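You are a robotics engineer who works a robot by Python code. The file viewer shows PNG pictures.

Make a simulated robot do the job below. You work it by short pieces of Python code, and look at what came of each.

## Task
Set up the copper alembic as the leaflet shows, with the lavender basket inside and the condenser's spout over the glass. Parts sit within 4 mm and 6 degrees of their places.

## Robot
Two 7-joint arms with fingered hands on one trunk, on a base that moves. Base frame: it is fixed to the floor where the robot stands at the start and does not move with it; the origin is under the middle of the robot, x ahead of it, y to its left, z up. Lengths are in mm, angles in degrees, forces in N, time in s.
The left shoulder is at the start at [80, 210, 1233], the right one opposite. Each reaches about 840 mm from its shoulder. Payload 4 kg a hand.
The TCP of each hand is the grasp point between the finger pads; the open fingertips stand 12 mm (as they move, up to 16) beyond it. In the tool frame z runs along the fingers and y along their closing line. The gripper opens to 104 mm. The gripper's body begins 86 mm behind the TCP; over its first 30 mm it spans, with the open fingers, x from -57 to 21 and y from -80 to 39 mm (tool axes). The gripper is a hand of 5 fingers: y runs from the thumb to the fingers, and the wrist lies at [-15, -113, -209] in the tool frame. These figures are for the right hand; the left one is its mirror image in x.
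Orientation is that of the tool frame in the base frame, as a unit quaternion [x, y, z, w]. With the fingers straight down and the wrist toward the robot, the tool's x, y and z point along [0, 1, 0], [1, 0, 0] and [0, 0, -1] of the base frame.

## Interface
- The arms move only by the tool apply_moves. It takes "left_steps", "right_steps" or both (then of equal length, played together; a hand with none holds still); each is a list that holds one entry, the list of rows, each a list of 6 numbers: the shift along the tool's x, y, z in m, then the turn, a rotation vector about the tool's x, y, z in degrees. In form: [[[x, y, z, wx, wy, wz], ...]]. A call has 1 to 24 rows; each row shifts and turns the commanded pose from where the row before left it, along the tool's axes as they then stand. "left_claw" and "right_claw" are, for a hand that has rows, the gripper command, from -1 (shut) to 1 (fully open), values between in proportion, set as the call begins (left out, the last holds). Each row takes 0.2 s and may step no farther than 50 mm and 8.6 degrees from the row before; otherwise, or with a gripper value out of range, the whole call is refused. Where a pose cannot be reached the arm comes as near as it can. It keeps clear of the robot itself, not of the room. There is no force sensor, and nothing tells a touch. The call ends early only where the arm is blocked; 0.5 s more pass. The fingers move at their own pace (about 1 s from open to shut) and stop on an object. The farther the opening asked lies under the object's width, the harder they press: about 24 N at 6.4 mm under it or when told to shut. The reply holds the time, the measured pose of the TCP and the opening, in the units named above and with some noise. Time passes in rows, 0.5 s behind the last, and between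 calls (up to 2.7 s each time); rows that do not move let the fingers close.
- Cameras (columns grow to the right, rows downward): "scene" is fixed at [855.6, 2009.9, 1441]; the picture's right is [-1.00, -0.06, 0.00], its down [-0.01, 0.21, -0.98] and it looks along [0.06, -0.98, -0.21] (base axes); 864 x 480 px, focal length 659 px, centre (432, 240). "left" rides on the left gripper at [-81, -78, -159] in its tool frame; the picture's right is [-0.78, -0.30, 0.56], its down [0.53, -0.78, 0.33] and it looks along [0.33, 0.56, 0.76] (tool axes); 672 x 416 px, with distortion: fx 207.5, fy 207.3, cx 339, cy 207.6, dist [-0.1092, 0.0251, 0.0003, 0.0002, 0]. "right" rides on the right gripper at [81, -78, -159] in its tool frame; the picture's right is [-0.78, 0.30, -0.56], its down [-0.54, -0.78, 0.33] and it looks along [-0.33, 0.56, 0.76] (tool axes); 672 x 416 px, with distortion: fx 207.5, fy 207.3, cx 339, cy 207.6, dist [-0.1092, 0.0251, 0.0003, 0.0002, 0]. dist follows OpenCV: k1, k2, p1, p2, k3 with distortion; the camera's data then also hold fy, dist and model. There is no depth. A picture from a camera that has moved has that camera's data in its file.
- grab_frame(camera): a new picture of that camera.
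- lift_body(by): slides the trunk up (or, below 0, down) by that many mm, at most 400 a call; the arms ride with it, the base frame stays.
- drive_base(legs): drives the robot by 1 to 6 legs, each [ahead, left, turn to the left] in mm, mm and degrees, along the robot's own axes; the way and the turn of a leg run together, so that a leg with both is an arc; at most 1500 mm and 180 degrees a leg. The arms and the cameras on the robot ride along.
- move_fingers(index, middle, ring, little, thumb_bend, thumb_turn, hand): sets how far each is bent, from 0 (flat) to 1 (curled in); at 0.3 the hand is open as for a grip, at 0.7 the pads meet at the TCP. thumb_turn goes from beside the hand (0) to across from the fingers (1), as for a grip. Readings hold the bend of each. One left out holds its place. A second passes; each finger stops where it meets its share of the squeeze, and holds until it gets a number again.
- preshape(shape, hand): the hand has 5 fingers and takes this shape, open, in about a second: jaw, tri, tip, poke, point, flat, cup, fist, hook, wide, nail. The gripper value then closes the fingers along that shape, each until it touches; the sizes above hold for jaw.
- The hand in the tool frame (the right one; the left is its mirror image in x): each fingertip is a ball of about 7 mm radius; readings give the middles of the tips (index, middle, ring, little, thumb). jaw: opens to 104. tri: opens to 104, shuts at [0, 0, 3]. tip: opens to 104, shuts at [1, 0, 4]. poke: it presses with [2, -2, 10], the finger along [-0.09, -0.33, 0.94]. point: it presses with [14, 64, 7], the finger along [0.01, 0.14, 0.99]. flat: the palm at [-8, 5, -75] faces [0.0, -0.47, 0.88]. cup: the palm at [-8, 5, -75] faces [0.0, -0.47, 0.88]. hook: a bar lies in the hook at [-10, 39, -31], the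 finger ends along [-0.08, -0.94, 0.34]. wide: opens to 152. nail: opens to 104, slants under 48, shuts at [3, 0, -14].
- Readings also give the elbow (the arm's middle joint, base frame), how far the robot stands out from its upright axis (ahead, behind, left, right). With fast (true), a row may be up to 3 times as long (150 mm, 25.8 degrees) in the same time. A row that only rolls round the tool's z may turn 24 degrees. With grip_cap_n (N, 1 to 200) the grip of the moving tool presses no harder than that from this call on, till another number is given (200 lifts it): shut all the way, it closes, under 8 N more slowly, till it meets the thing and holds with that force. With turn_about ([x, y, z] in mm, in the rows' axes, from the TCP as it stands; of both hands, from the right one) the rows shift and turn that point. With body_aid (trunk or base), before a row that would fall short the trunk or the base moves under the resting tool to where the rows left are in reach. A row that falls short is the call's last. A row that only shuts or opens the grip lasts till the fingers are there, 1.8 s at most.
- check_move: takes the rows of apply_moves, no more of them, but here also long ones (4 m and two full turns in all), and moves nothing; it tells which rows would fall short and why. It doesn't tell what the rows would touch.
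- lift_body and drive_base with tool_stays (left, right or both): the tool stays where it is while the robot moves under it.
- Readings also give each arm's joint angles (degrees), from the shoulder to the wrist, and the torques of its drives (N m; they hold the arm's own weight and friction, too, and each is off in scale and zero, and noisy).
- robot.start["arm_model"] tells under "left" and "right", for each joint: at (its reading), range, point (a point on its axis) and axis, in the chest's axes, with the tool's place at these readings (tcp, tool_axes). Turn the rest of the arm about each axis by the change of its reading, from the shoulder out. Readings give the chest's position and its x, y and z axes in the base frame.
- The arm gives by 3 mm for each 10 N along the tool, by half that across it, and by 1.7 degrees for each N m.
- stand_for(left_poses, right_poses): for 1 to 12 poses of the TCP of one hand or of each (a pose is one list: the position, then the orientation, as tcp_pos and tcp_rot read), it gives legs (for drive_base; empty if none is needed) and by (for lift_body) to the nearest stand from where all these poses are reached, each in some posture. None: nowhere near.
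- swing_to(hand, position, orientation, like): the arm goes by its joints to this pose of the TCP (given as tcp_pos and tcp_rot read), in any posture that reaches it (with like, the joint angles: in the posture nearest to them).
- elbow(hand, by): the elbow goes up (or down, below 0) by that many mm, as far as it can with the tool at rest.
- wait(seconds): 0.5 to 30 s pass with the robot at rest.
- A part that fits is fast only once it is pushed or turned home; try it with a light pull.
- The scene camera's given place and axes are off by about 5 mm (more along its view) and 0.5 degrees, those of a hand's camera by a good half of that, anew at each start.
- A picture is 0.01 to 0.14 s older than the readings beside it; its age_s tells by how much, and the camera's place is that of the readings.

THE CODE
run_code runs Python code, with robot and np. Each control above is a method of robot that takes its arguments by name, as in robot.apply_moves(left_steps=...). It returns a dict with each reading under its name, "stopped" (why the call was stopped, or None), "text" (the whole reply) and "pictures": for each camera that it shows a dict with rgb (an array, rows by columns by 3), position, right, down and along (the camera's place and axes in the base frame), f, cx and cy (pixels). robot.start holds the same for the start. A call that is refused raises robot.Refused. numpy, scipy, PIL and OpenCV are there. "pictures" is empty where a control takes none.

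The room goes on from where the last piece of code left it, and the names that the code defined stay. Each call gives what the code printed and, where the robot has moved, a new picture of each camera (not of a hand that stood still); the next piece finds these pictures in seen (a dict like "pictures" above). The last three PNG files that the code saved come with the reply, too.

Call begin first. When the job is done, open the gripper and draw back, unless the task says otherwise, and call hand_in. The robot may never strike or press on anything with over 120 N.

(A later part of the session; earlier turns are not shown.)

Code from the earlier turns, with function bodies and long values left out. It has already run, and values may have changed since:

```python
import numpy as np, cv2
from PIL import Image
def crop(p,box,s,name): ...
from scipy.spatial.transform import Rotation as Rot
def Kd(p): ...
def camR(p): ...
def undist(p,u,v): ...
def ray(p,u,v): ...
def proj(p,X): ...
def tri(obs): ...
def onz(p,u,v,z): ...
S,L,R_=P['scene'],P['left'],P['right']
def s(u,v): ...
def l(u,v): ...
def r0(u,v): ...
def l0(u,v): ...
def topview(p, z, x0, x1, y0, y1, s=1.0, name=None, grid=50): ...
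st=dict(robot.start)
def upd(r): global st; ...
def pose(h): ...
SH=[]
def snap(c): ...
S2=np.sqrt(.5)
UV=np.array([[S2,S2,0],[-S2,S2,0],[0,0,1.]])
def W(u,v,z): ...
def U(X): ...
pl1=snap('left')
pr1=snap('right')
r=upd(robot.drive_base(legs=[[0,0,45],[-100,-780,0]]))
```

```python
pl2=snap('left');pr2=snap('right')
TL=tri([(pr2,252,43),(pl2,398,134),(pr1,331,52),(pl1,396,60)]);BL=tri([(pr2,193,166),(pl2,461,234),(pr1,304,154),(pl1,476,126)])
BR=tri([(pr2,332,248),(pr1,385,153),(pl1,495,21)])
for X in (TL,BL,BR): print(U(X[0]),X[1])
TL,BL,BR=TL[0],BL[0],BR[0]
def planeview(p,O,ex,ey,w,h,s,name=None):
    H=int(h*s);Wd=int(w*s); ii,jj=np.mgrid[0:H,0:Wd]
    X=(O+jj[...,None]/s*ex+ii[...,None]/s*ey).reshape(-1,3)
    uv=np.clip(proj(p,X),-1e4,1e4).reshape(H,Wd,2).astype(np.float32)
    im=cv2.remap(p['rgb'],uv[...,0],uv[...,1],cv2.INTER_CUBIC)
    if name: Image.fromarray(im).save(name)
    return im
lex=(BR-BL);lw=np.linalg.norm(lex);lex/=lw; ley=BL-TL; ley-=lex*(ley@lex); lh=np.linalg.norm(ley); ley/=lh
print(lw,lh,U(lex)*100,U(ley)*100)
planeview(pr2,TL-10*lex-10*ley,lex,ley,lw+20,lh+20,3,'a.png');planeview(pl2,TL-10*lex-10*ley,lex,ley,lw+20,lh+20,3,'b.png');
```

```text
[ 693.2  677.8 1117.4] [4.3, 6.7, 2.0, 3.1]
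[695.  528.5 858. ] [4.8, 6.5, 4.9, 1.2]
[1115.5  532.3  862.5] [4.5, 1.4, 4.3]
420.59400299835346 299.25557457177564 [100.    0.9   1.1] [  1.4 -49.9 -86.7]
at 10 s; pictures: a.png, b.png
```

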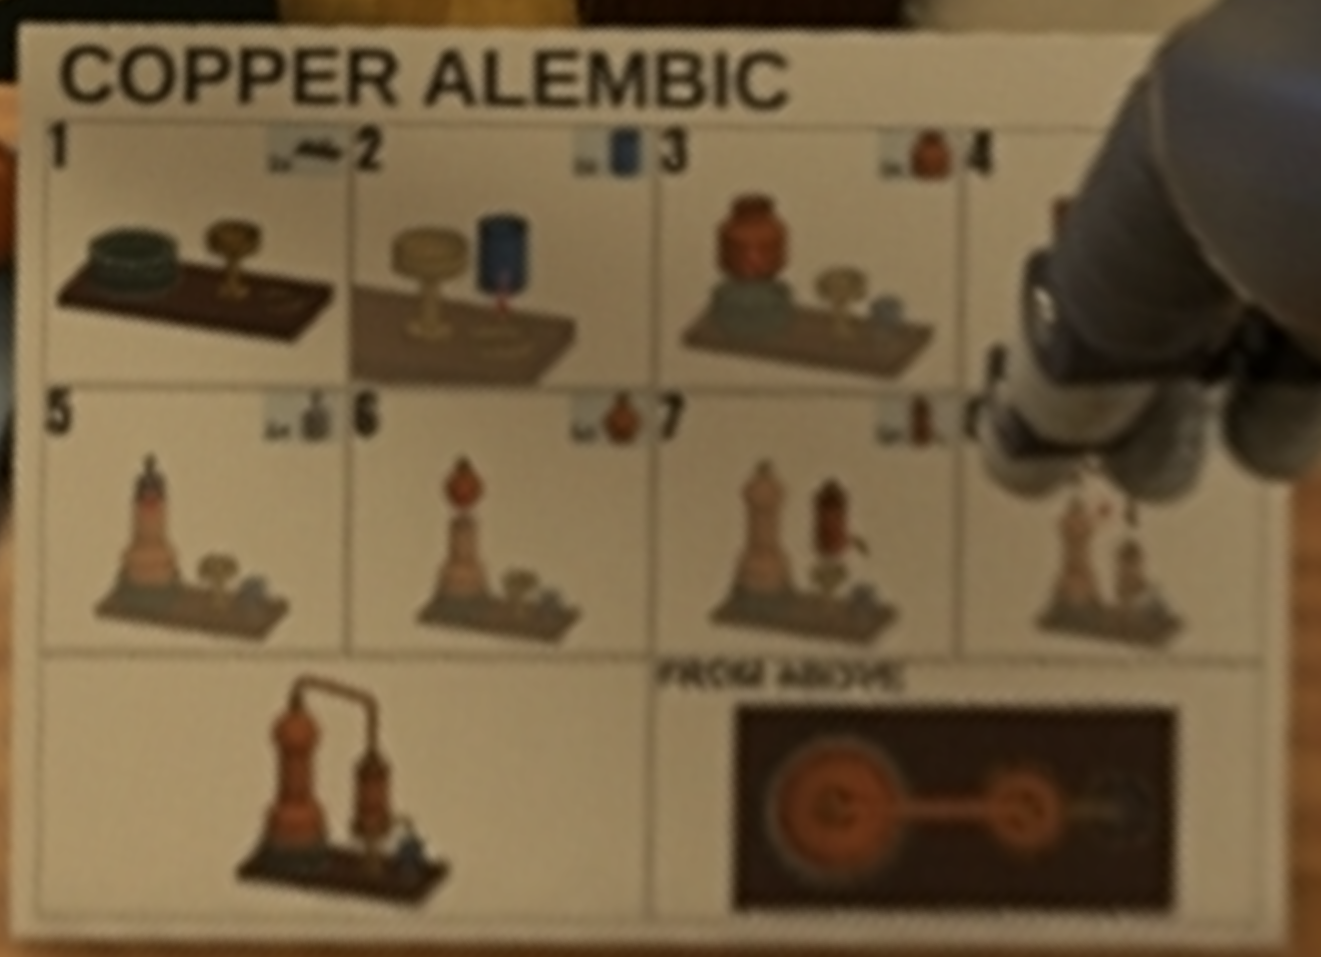

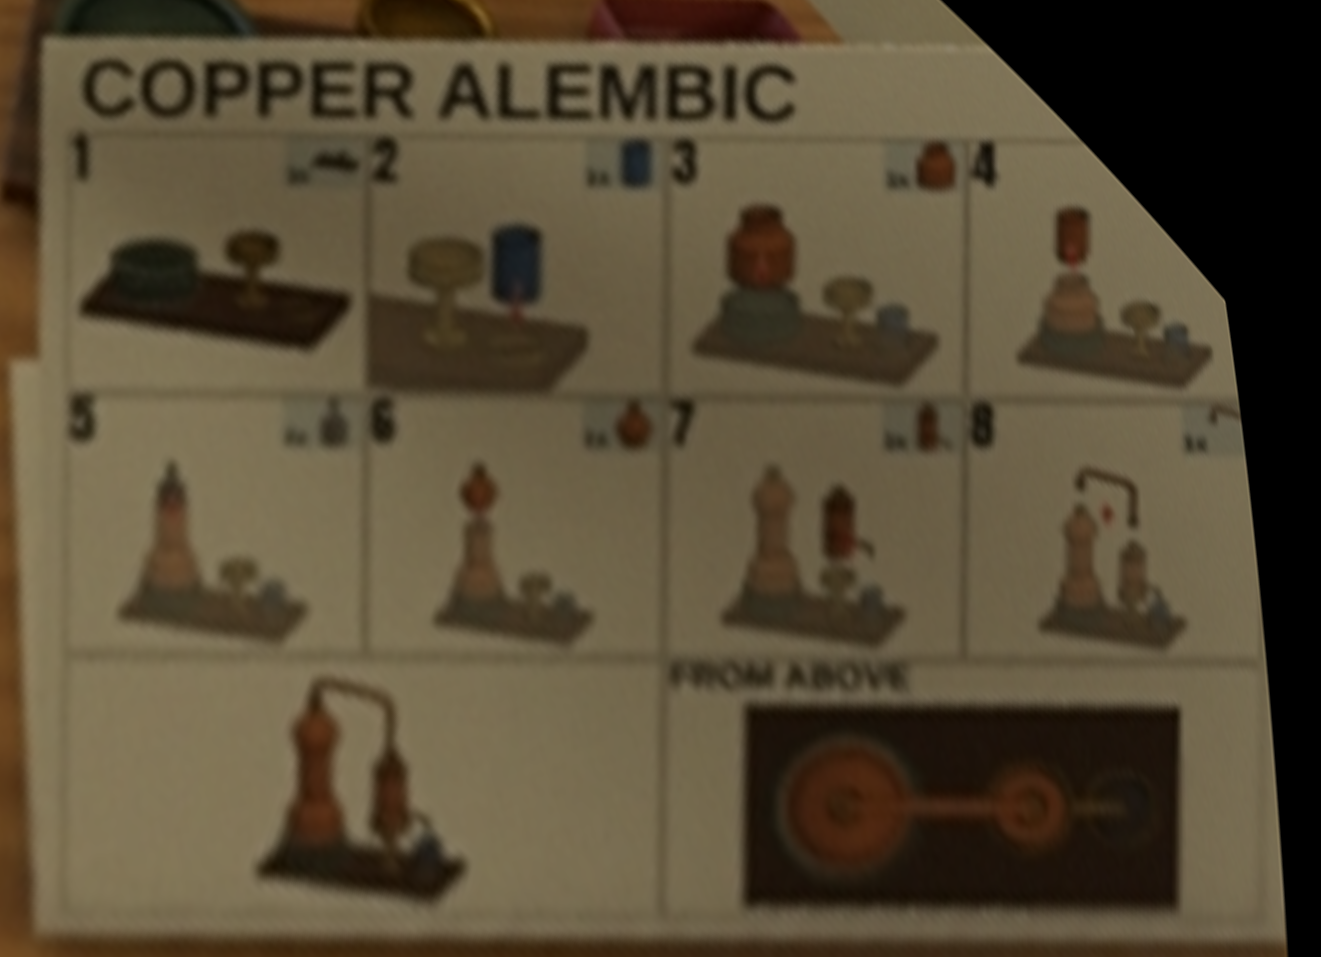

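```python
cmd={h:pose(h) for h in('left','right')}
def resync(h=None):
    for k in (('left','right') if h is None else (h,)): cmd[k]=pose(k)
def mkrows(p0,R0,p1,R1,mm=30,deg=6,nmin=1):
    rv=Rot.from_matrix(R0.T@R1).as_rotvec(); ang=np.degrees(np.linalg.norm(rv))
    n=int(max(nmin,np.ceil(np.linalg.norm(p1-p0)/mm),np.ceil(ang/deg)))
    rows=[];Rc=R0
    for i in range(n):
        d=Rc.T@(p1-p0)/n/1000
        rows.append([float(x) for x in list(d)+list(np.degrees(rv)/n)]); Rc=Rc@Rot.from_rotvec(rv/n).as_matrix()
    return rows
def chk(h,p1,R1=None,frm=None):
    p0,R0=cmd[h]; R1=R0 if R1 is None else R1
    rows=mkrows(p0,R0,np.array(p1,float),R1,60,12)
    r=robot.check_move(**{h+'_steps':[rows[:24]]}); return r['text']
def err(h):
    p,Rm=pose(h); return U(p-cmd[h][0]), np.degrees(U(Rot.from_matrix(Rm@cmd[h][1].T).as_rotvec()))
def goto(h,p1,R1=None,mm=30,deg=6,claw=None,hold=0,quiet=False,nmin=1,**kw):
    p0,R0=cmd[h]; R1=R0 if R1 is None else R1; p1=np.array(p1,float)
    rows=mkrows(p0,R0,p1,R1,mm,deg,nmin)+[[0.]*6]*hold
    r=None
    for i in range(0,len(rows),24):
        a={h+'_steps':[rows[i:i+24]]}
        if claw is not None and i==0: a[h+'_claw']=float(claw)
        r=upd(robot.apply_moves(**a,**kw))
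        if r.get('stopped'):
            print(r['text'][:600]); resync(h); return False
    cmd[h]=(p1,R1)
    e,ea=err(h)
    if not quiet: print(h,'at',U(pose(h)[0]),'err',e,ea,'gap',st[h+'_finger_gap'])
    global last; last=r
    return True
def Rz(a): return Rot.from_euler('z',a,degrees=True).as_matrix()
def Rax(ax,a): return Rot.from_rotvec(np.array(ax,float)/np.linalg.norm(ax)*np.radians(a)).as_matrix()
Rdown=np.array([[0,1,0],[1,0,0],[0,0,-1.]])
def TR(head,pitch=0,roll=0):
    # head: direction of tool y in room (deg from +u), pitch: fingers tilted forward from straight down
    return UV@Rz(head)@Rax([1,0,0],roll)@Rax([0,1,0],-pitch)@Rdown
print(np.round(TR(90)-pose('right')[1],2))
tgt=W(1010,470,1060); Rt=TR(75,15)
print(chk('right',tgt,Rt))
```

```text
[[-0. -0.  0.]
 [-0.  0.  0.]
 [ 0.  0. -0.]]
every row is in reach
right fingertips at the last pose, as now bent (base frame): [[1091.0, -349.0, 1073.0], [1101.0, -363.0, 1073.0], [1108.0, -379.0, 1077.0], [1110.0, -395.0, 1094.0], [996.0, -411.0, 1044.0]]
at 10 s; pictures: scene
```

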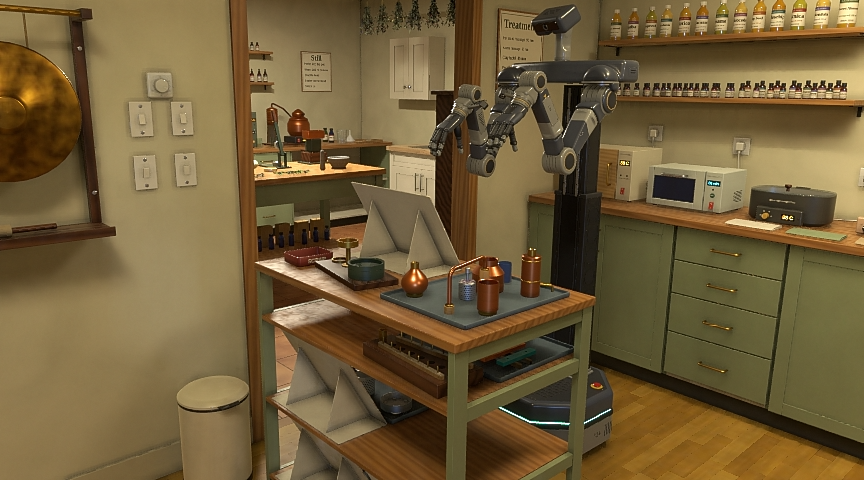

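```python
goto('right',W(1080,400,1100),TR(80,0))
goto('right',W(1110,465,985),TR(70,5))
pa=snap('right'); planeview(pa,TL-10*lex-10*ley,lex,ley,lw+20,lh+20,3.3,'a.png')
goto('right',W(900,440,985),TR(75,5))
pb=snap('right'); planeview(pb,TL-10*lex-10*ley,lex,ley,lw+20,lh+20,3.3,'b.png');
```

```text
right at [1079.1  397.9 1100.8] err [-0.9 -2.1  0.8] [0.1 0.1 0.1] gap 103.6
right at [1108.5  463.9  985.1] err [-1.5 -1.1  0.1] [-0.2  0.4  0.1] gap 103.6
right at [898.4 437.3 986.7] err [-1.6 -2.7  1.7] [-0.1 -0.2 -0.1] gap 103.6
at 16 s; pictures: scene, right, a.png, b.png
```

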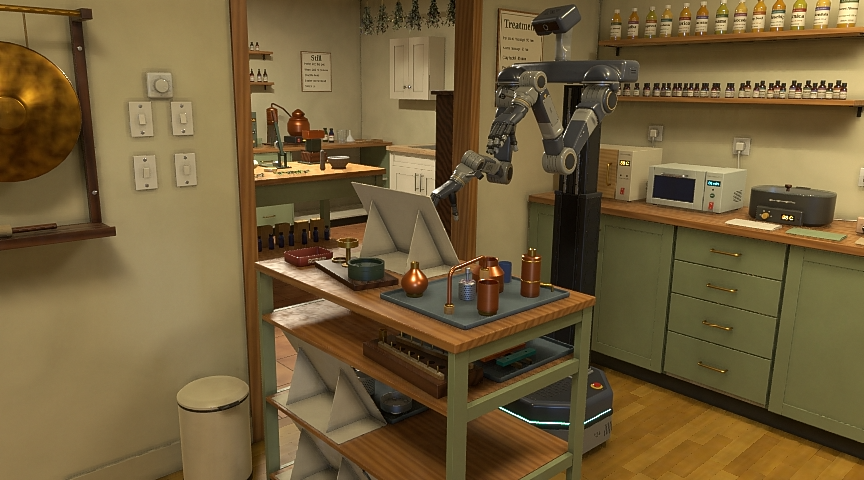

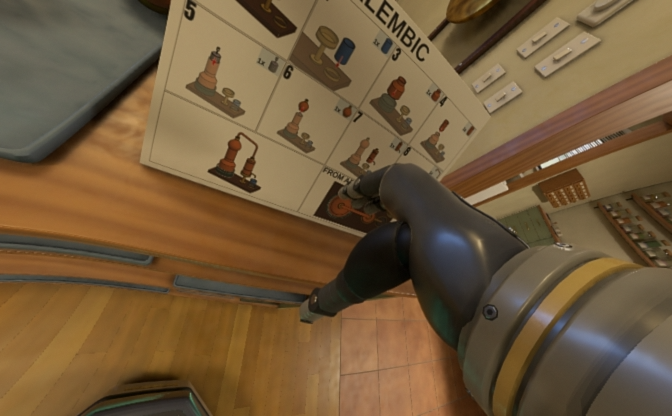

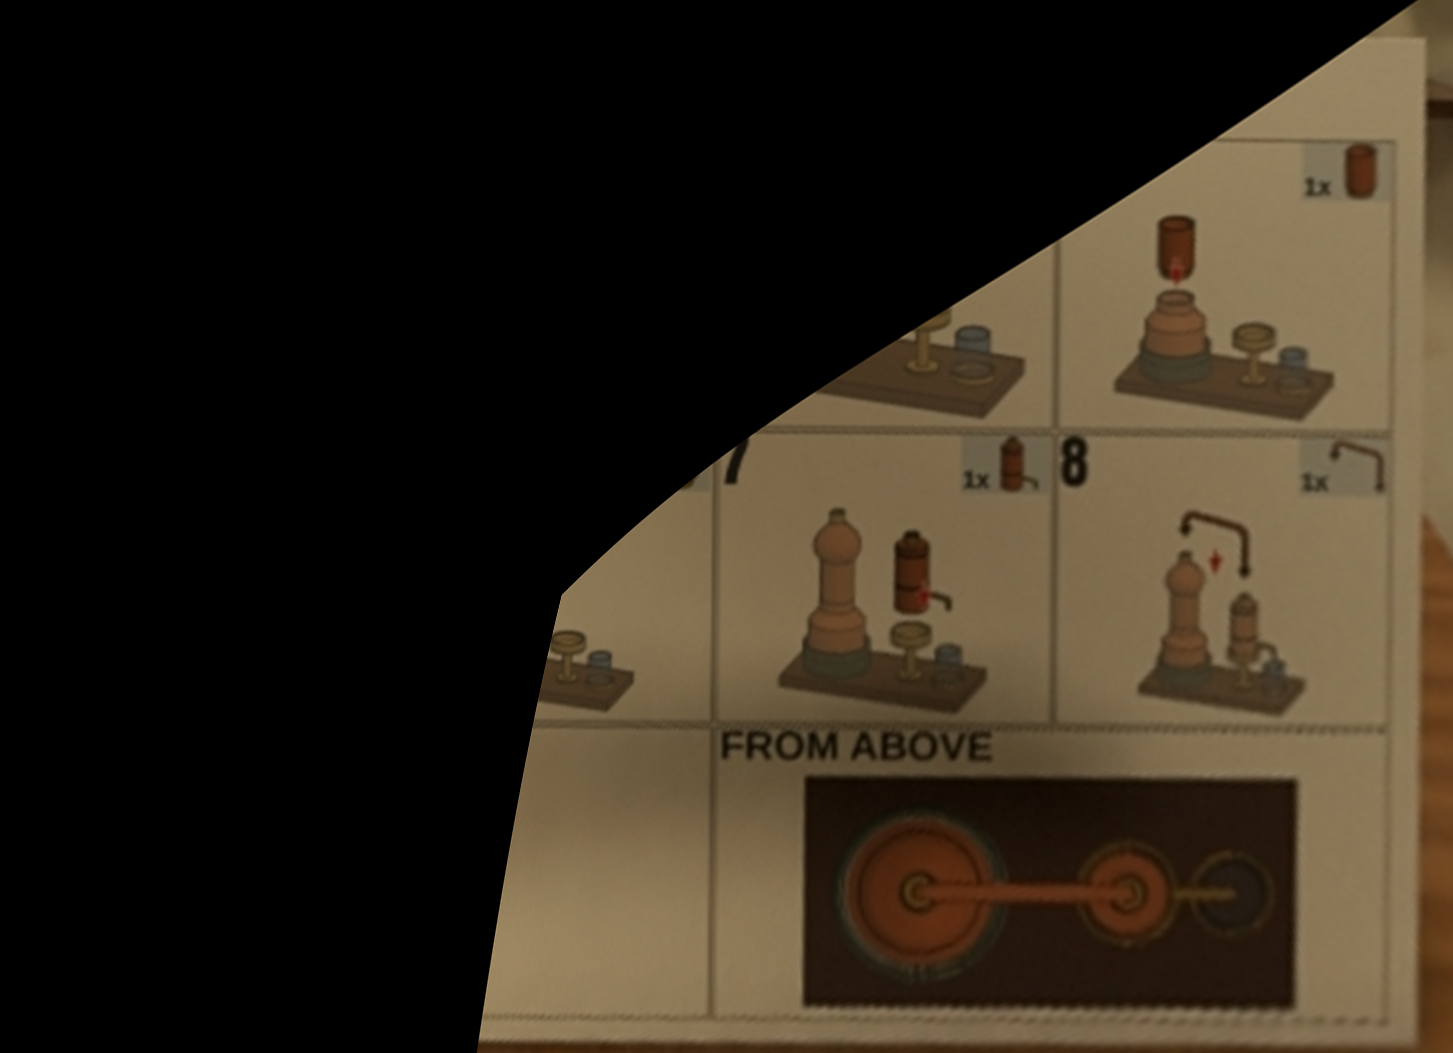

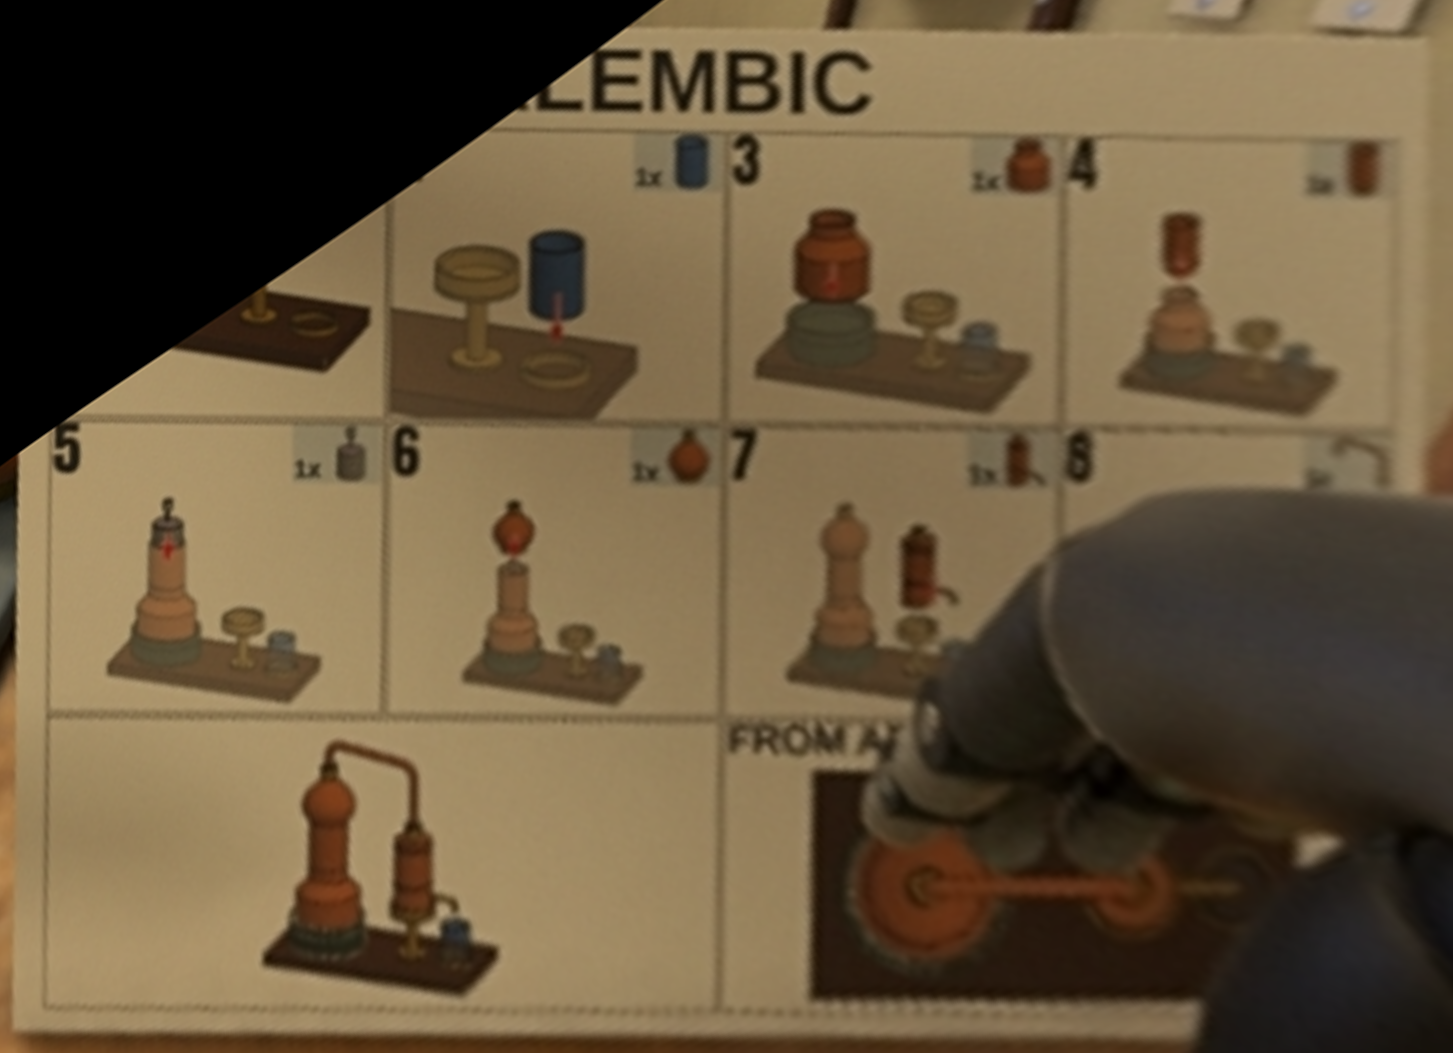

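```python
goto('right',W(940,370,1220),TR(90,0))
def roomview(p,z,u0,u1,v0,v1,s=1.0,name=None,grid=50):
    H=int((v1-v0)*s);Wd=int((u1-u0)*s); ii,jj=np.mgrid[0:H,0:Wd]
    X=np.stack([u0+jj/s,v1-ii/s,np.full(ii.shape,z)],-1).reshape(-1,3)@UV.T
    uv=np.clip(proj(p,X),-1e4,1e4).reshape(H,Wd,2).astype(np.float32)
    c=((X-p['position'])@camR(p)); bad=(c[:,2]<=0)|(np.hypot(c[:,0],c[:,1])>2.3*c[:,2])
    im=cv2.remap(p['rgb'],uv[...,0],uv[...,1],cv2.INTER_CUBIC); im[bad.reshape(H,Wd)]=0
    im=np.ascontiguousarray(im)
    if grid:
        for v in range(int(np.ceil(v0/grid)*grid),int(v1),grid):
            i=int((v1-v)*s); cv2.putText(im,str(v),(2,i+4),0,0.4,(255,255,0),1)
            for u in range(int(np.ceil(u0/grid)*grid),int(u1),grid): cv2.circle(im,(int((u-u0)*s),i),1,(0,255,255),-1)
        for u in range(int(np.ceil(u0/grid)*grid),int(u1),grid):
            cv2.putText(im,str(u),(int((u-u0)*s)-12,H-6),0,0.4,(255,255,0),1)
    if name: Image.fromarray(im).save(name)
    return im
roomview(pl1,0,-1500,2100,-600,3300,0.25,'a.png',300);roomview(pl2,0,-1500,2100,-600,3300,0.25,'b.png',300);roomview(L,0,-1500,2100,-600,3300,0.25,'c.png',300);
```

```text
right at [ 939.2  368.4 1221.6] err [-0.8 -1.6  1.6] [-0.1  0.1 -0.2] gap 103.6
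at 19 s; pictures: scene, right, a.png, b.png, c.png
```

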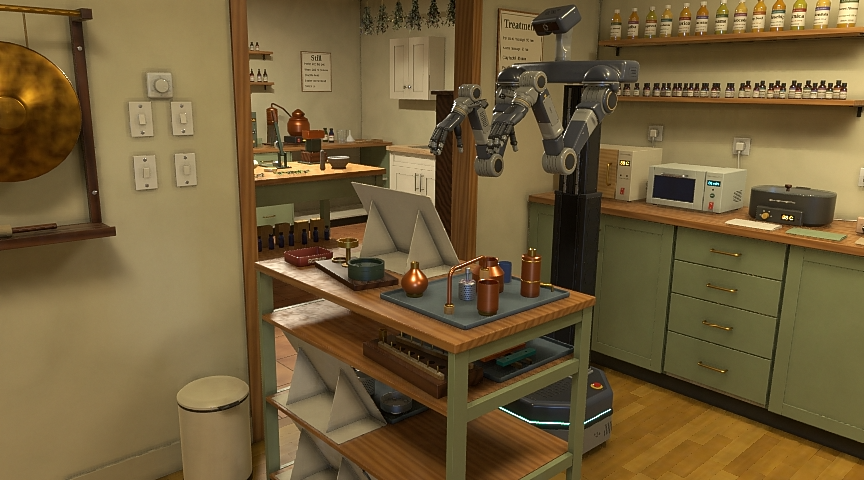

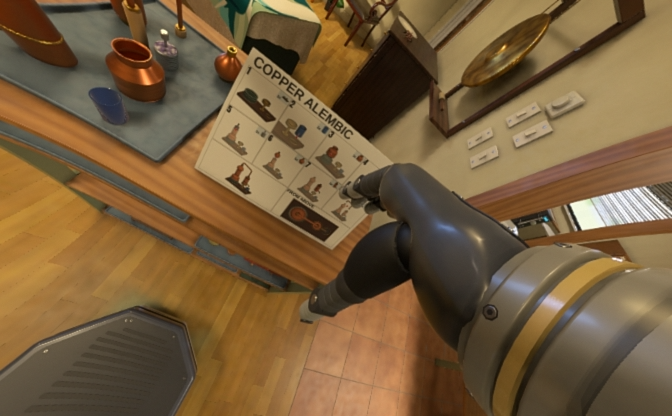

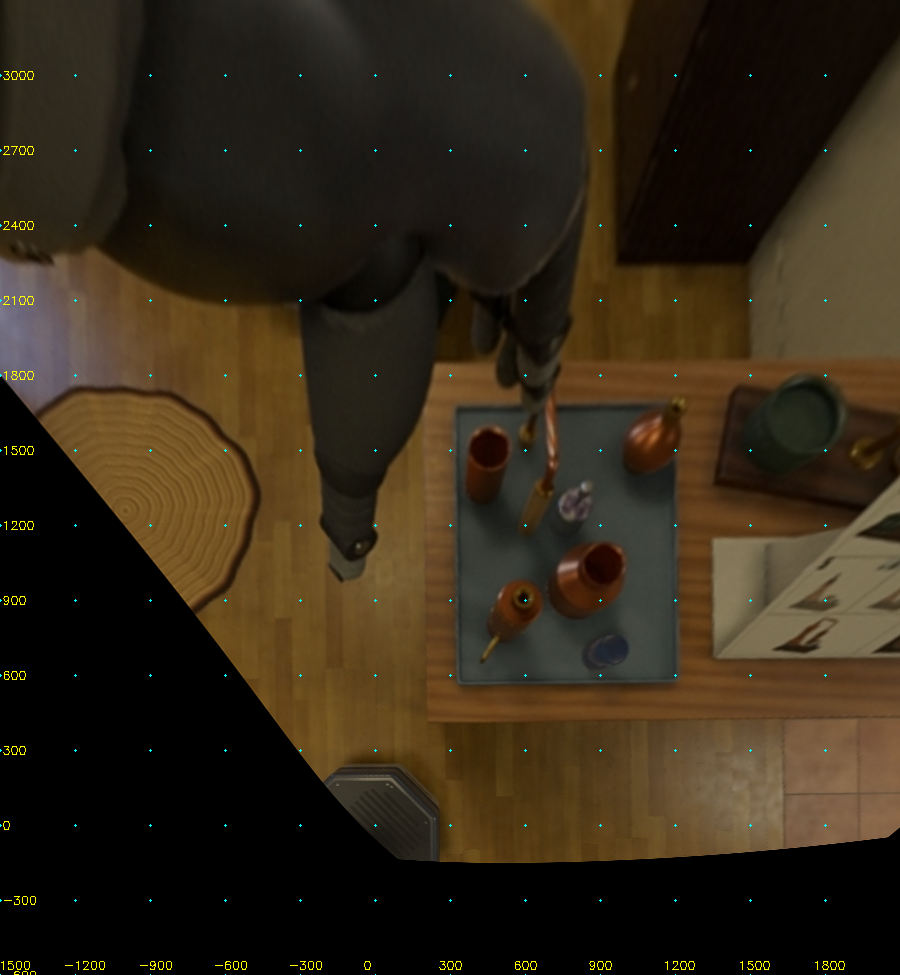

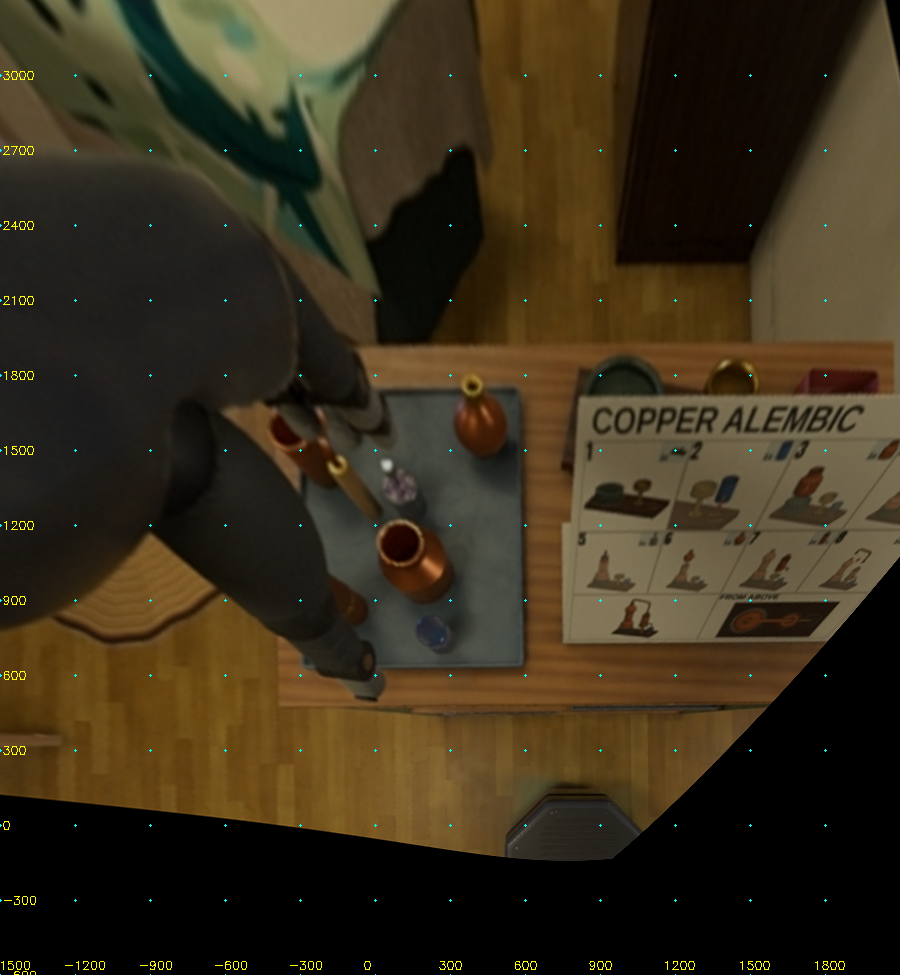

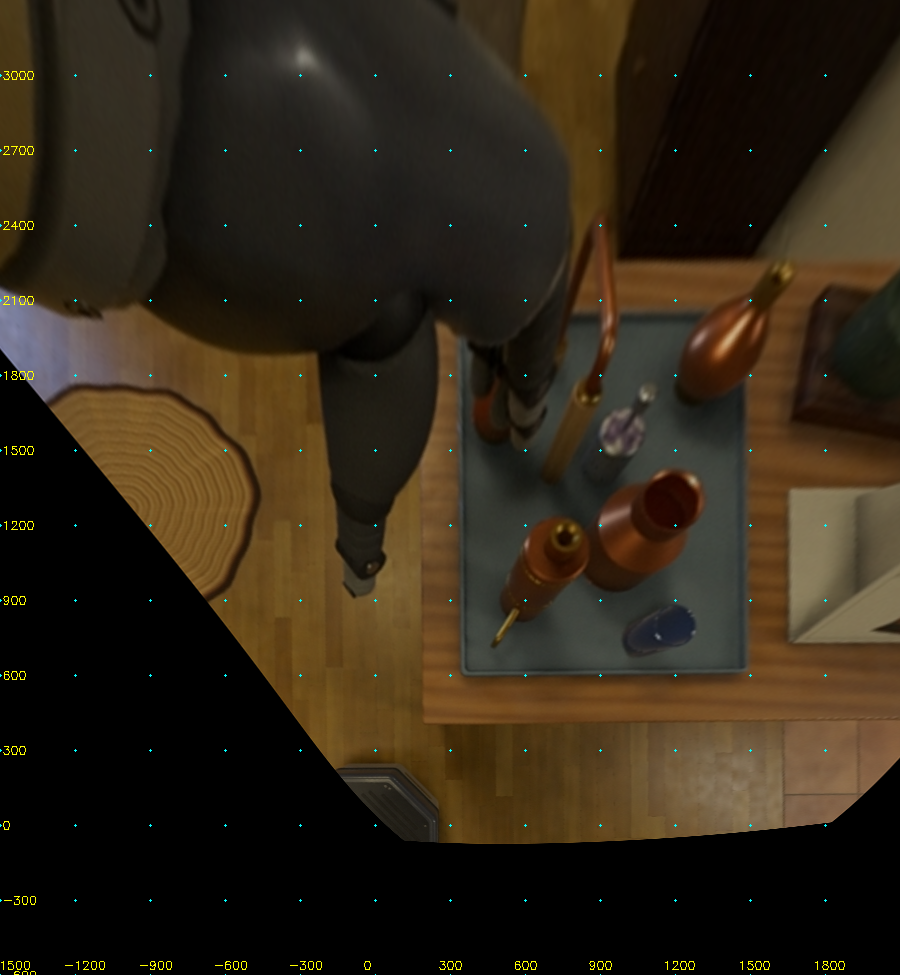

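```python
def basepose():
    x,y,h=st['robot x, y, heading']; q=U([x,y,0]); return q[0],q[1],h+45
def drive_to(u,v,head=None,**kw):
    bu,bv,bh=basepose(); c,s_=np.cos(np.radians(bh)),np.sin(np.radians(bh))
    du,dv=u-bu,v-bv; legs=[]
    if np.hypot(du,dv)>2: legs.append([float(c*du+s_*dv),float(-s_*du+c*dv),0])
    if head is not None:
        t=(head-bh+180)%360-180
        if abs(t)>0.3: legs.append([0,0,float(t)])
    r=upd(robot.drive_base(legs=legs,**kw)); resync(); print('base',np.round(basepose(),1)); return r
drive_to(-130,-100); drive_to(-130,450)
p1=snap('left');p2=snap('right')
roomview(p1,0,-1500,2100,-300,3300,0.25,'a.png',300);roomview(p2,0,-1500,2100,-300,3300,0.25,'b.png',300);
```

```text
base [-140.   -94.3   89.4]
base [-124.   448.5   89.4]
at 29 s; pictures: scene, right, left, a.png, b.png
```

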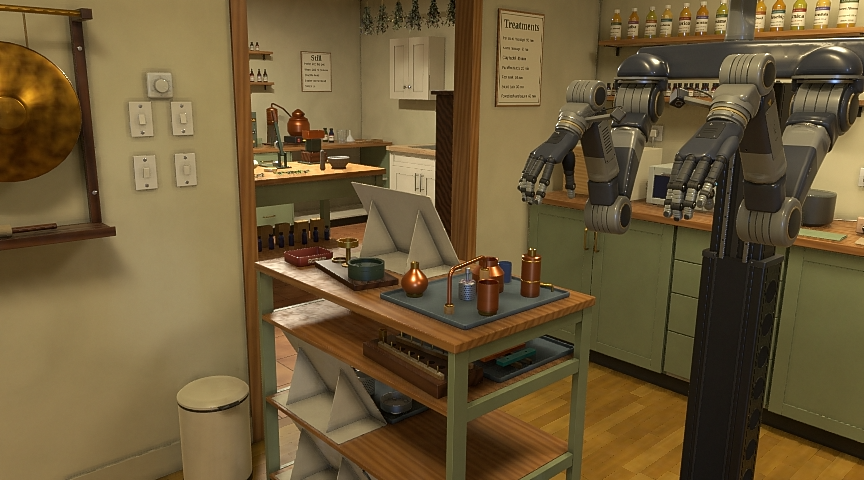

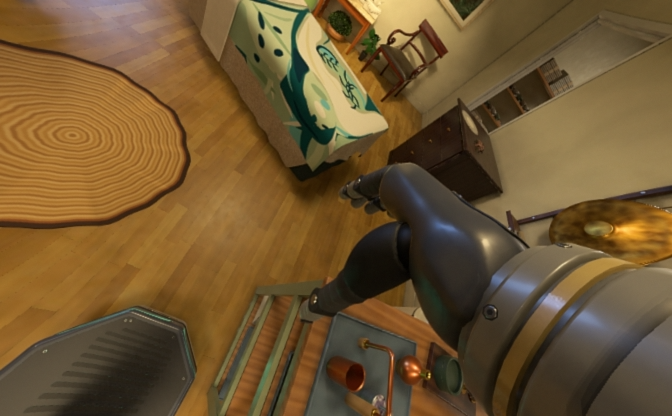

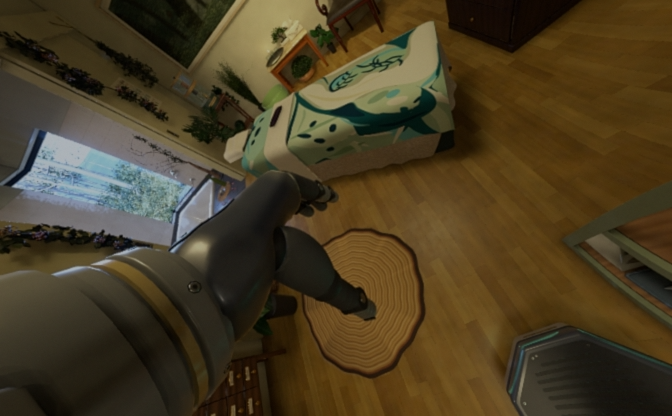

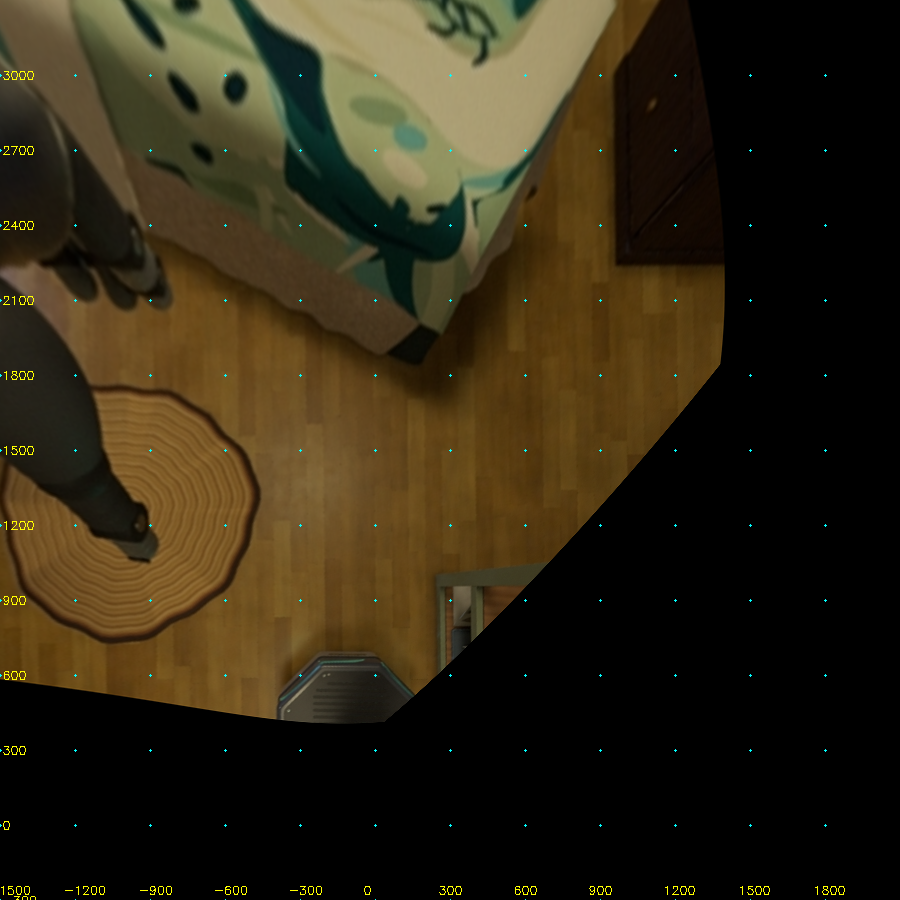

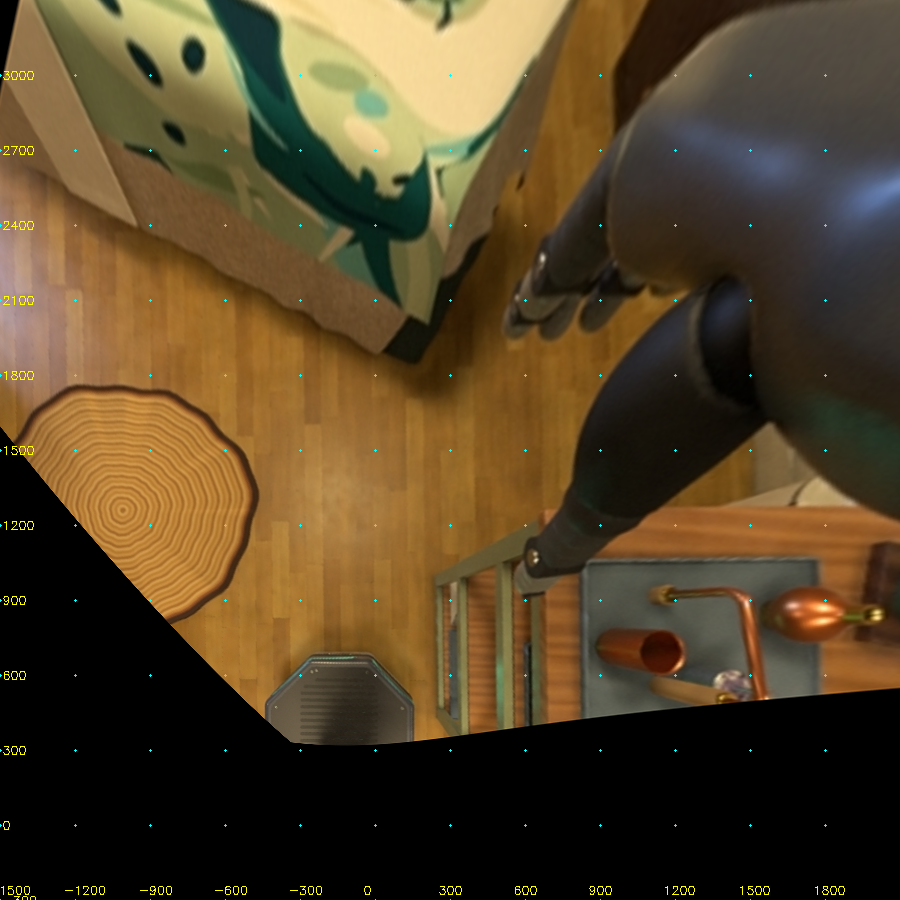

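```python
drive_to(-130,1370); drive_to(-130,1370,-90)
p1=snap('left');p2=snap('right')
drive_to(200,1385,-90)
p3=snap('left');p4=snap('right')
drive_to(620,1385,-90)
```

```text
base [-125.9 1370.9   89.1]
base [-134.1 1369.2  -89.9]
base [ 200.4 1381.8  -89.7]
base [ 628.7 1383.2  -90.5]
at 48 s; pictures: scene, right, left
```

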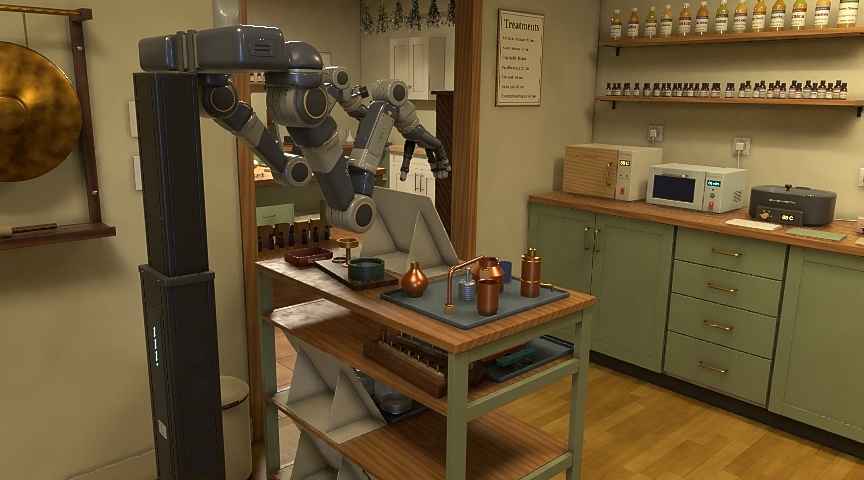

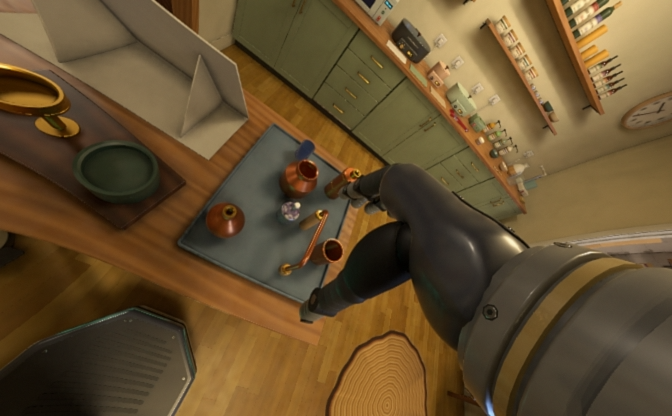

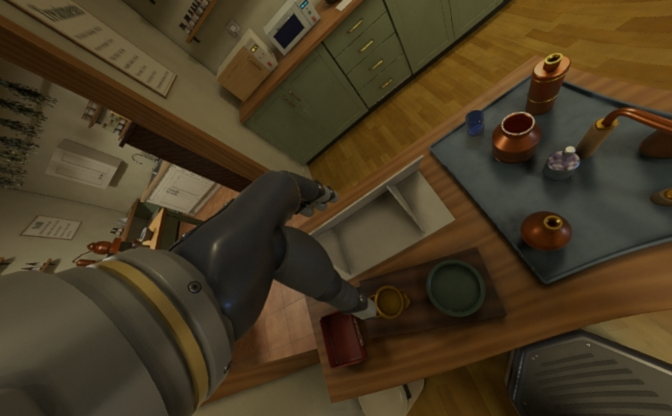

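```python
pL0=snap('left'); pR0=snap('right')
goto('left',W(1000,900,1290),TR(-90,10))
CR=[pR0]
def safe_goto(h,p,Rm,**k):
    t=chk(h,p,Rm)
    if not t.startswith('every row'):
        print('NOT REACHABLE',U(p),t[:400]); return False
    return goto(h,p,Rm,**k)
for (u,v,z,hd,pt,rl) in [(420,860,1110,-90,0,0),(330,760,1100,-90,0,0),(350,640,1100,-90,10,0),(420,560,1110,-60,0,0),(450,720,1100,-45,0,0),(300,820,1090,-120,0,0)]:
    if safe_goto('right',W(u,v,z),TR(hd,pt,rl),hold=2): CR.append(snap('right'))
def sheet(ps,name,cols=2,s=1.0):
    ims=[cv2.resize(p['rgb'] if isinstance(p,dict) else p,None,fx=s,fy=s,interpolation=cv2.INTER_CUBIC) for p in ps]
    h=max(i.shape[0] for i in ims);w=max(i.shape[1] for i in ims)
    rows=(len(ims)+cols-1)//cols; out=np.zeros((rows*h,cols*w,3),np.uint8)
    for k,i in enumerate(ims): out[(k//cols)*h:(k//cols)*h+i.shape[0],(k%cols)*w:(k%cols)*w+i.shape[1]]=i
    Image.fromarray(out).save(name)
sheet(CR[1:],'a.png')
```

```text
left at [1002.7  901.3 1288.8] err [ 2.7  1.3 -1.2] [ 0.1  0.1 -0.1] gap 103.8
right at [ 424.8  861.1 1109.5] err [ 4.8  1.1 -0.5] [0.  0.  0.1] gap 103.6
right at [ 333.8  760.5 1100.2] err [3.8 0.5 0.2] [0.1 0.  0.1] gap 103.6
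right at [ 352.2  640.3 1100.6] err [2.2 0.3 0.6] [0.1 0.2 0.3] gap 103.6
NOT REACHABLE [ 420.  560. 1110.] right hand would fall short: row 2, 3 (row 2: joint 4 at its end (1 is at the shoulder); short by 12.0 mm and 4.0 degrees; no clear posture reaches the last pose from here; it does with the base 200.0 mm ahead and 0.0 to the left; with body_aid the robot looks for a place from which the rows are in reach)
right fingertips at the last pose, as now bent (base frame): [[686.0, 41.0, 1107.0], [670.0, 
right at [ 453.6  722.7 1102.4] err [3.6 2.7 2.4] [-0.1  0.1  0. ] gap 103.6
right at [ 301.6  821.7 1090.7] err [1.6 1.7 0.7] [ 0.1  0.  -0.1] gap 103.6
at 62 s; pictures: scene, right, left, a.png
```

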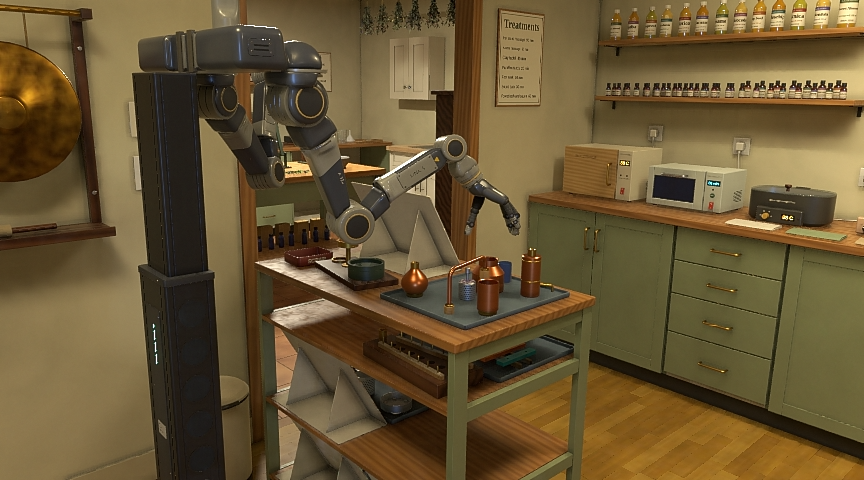

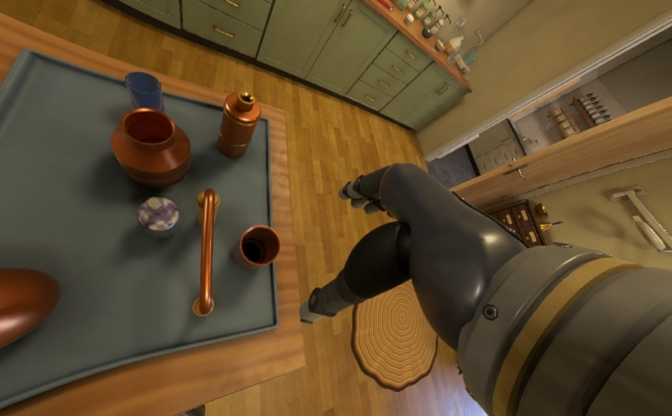

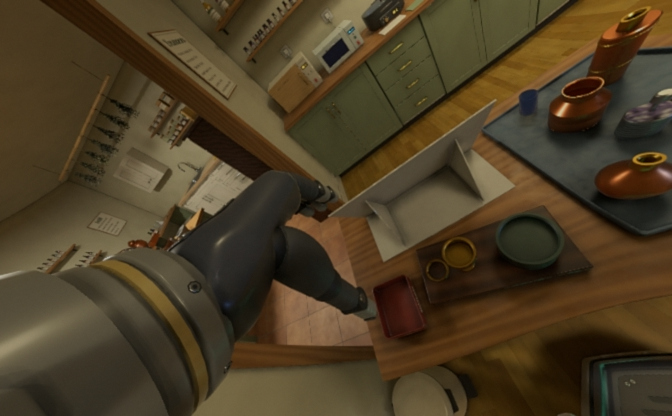

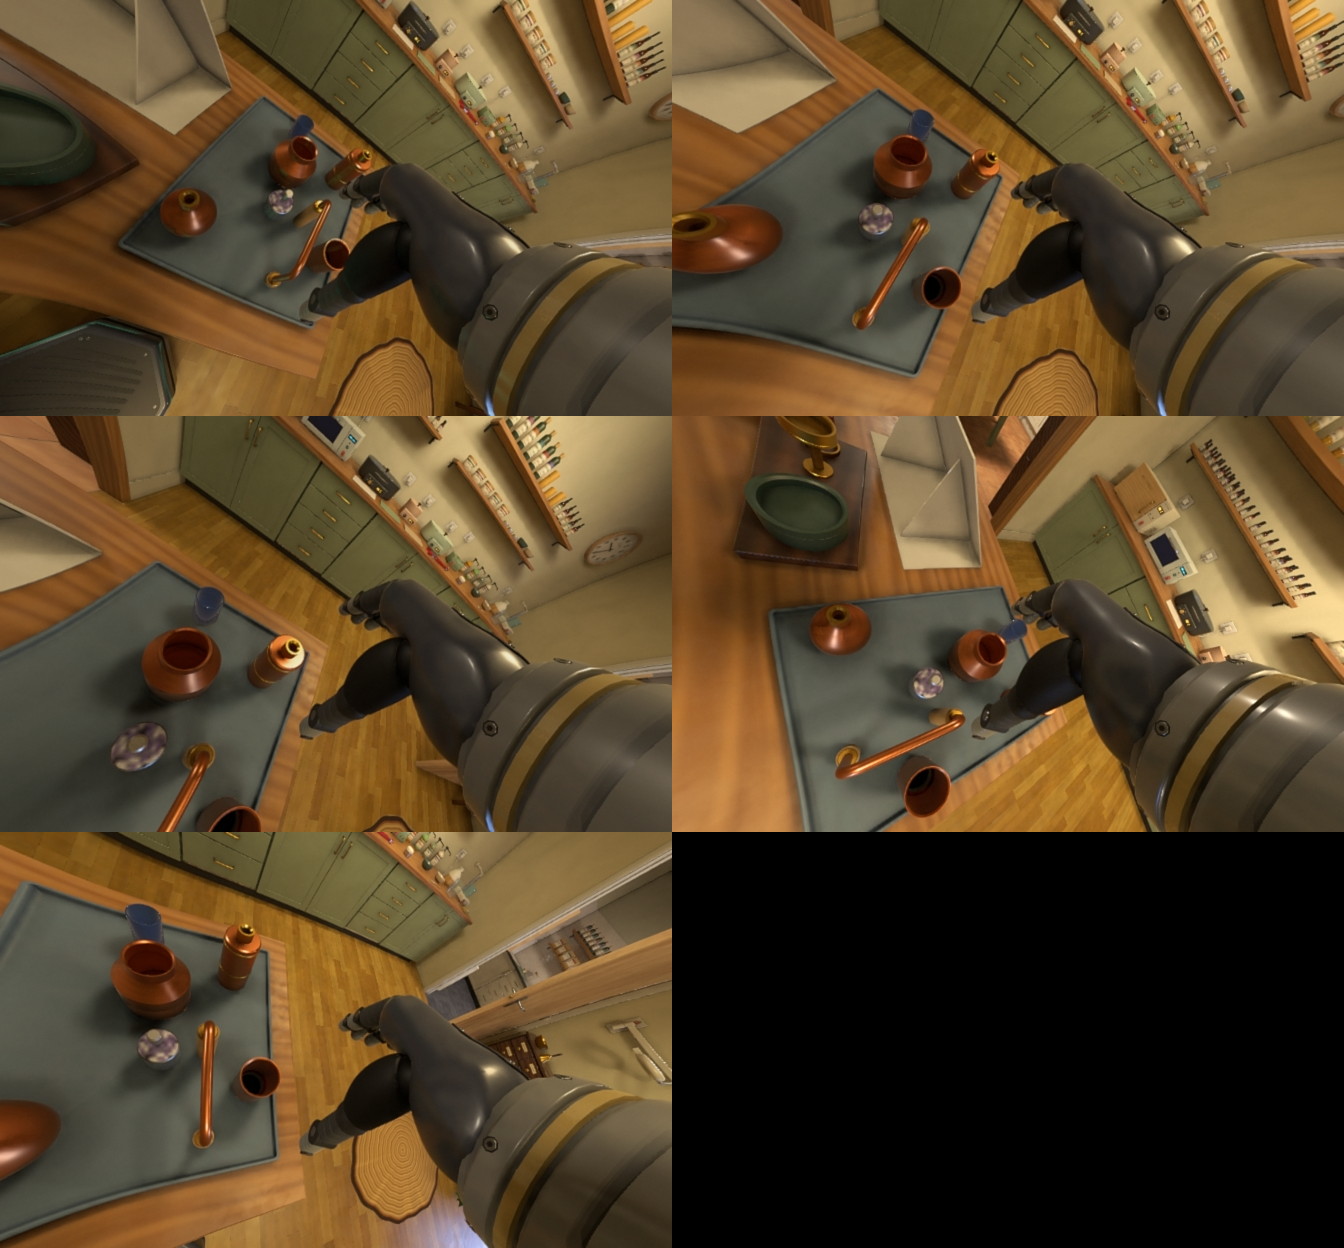

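```python
def settle(h,p=None,Rm=None,n=2,tol=0.5):
    p=cmd[h][0] if p is None else np.array(p,float); Rm=cmd[h][1] if Rm is None else Rm
    for i in range(n):
        pm,Rmm=pose(h)
        if np.linalg.norm(pm-p)<tol and np.degrees(np.linalg.norm(Rot.from_matrix(Rmm.T@Rm).as_rotvec()))<0.25: break
        resync(h); goto(h,p,Rm,hold=2,quiet=True)
    cmd[h]=(p,Rm); print(h,'settled',U(pose(h)[0]),*err(h))
goto('right',W(380,850,1130),TR(-90,0)); settle('right')
for (u,v,z,hd,pt,rl) in [(560,860,1120,-80,0,0),(700,850,1100,-70,0,0),(760,880,1080,-90,10,0),(800,860,1100,-50,0,0),(680,860,1130,-30,0,0),(560,800,1130,-60,25,0),(480,760,1120,-75,0,20),(450,780,1150,-90,0,-20)]:
    if safe_goto('right',W(u,v,z),TR(hd,pt,rl),hold=2): CR.append(snap('right')); print('   elbow',U(st['right_elbow']))
sheet(CR[6:],'a.png')
```

```text
right at [ 382.2  851.7 1131.4] err [2.2 1.7 1.4] [0.3 0.4 0.3] gap 103.6
right settled [ 379.8  848.6 1129.9] [-0.2 -1.4 -0.1] [ 0.1  0.  -0.3]
right at [ 559.7  860.5 1119.5] err [-0.3  0.5 -0.5] [ 0.   0.4 -0. ] gap 103.6
   elbow [ 454.7 1192.1 1135.4]
right at [ 701.2  849.8 1099.2] err [ 1.2 -0.2 -0.8] [-0.   0.3 -0.1] gap 103.6
   elbow [ 497.8 1159.9 1160. ]
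right at [ 759.1  879.5 1078.6] err [-0.9 -0.5 -1.4] [-0.1  0.2  0.1] gap 103.6
   elbow [ 516.4 1196.4 1152.6]
right at [ 800.9  858.1 1098.6] err [ 0.9 -1.9 -1.4] [-0.2  0.1  0.1] gap 103.6
   elbow [ 524.9 1138.9 1185.6]
right at [ 679.9  860.5 1129.4] err [-0.1  0.5 -0.6] [-0.   0.2 -0.1] gap 103.6
   elbow [ 471.8 1133.5 1171.5]
right at [ 560.5  799.  1129.2] err [ 0.5 -1.  -0.8] [-0.1  0.  -0.1] gap 103.6
   elbow [ 431.1 1222.  1123.1]
right at [ 478.2  759.6 1119.9] err [-1.8 -0.4 -0.1] [ 0.1  0.1 -0.1] gap 103.6
   elbow [ 426.2 1113.7 1179.5]
right at [ 449.2  780.8 1149.9] err [-0.8  0.8 -0.1] [-0.   0.3  0.1] gap 103.6
   elbow [ 435.8 1128.2 1172.1]
at 80 s; pictures: scene, right, a.png
```

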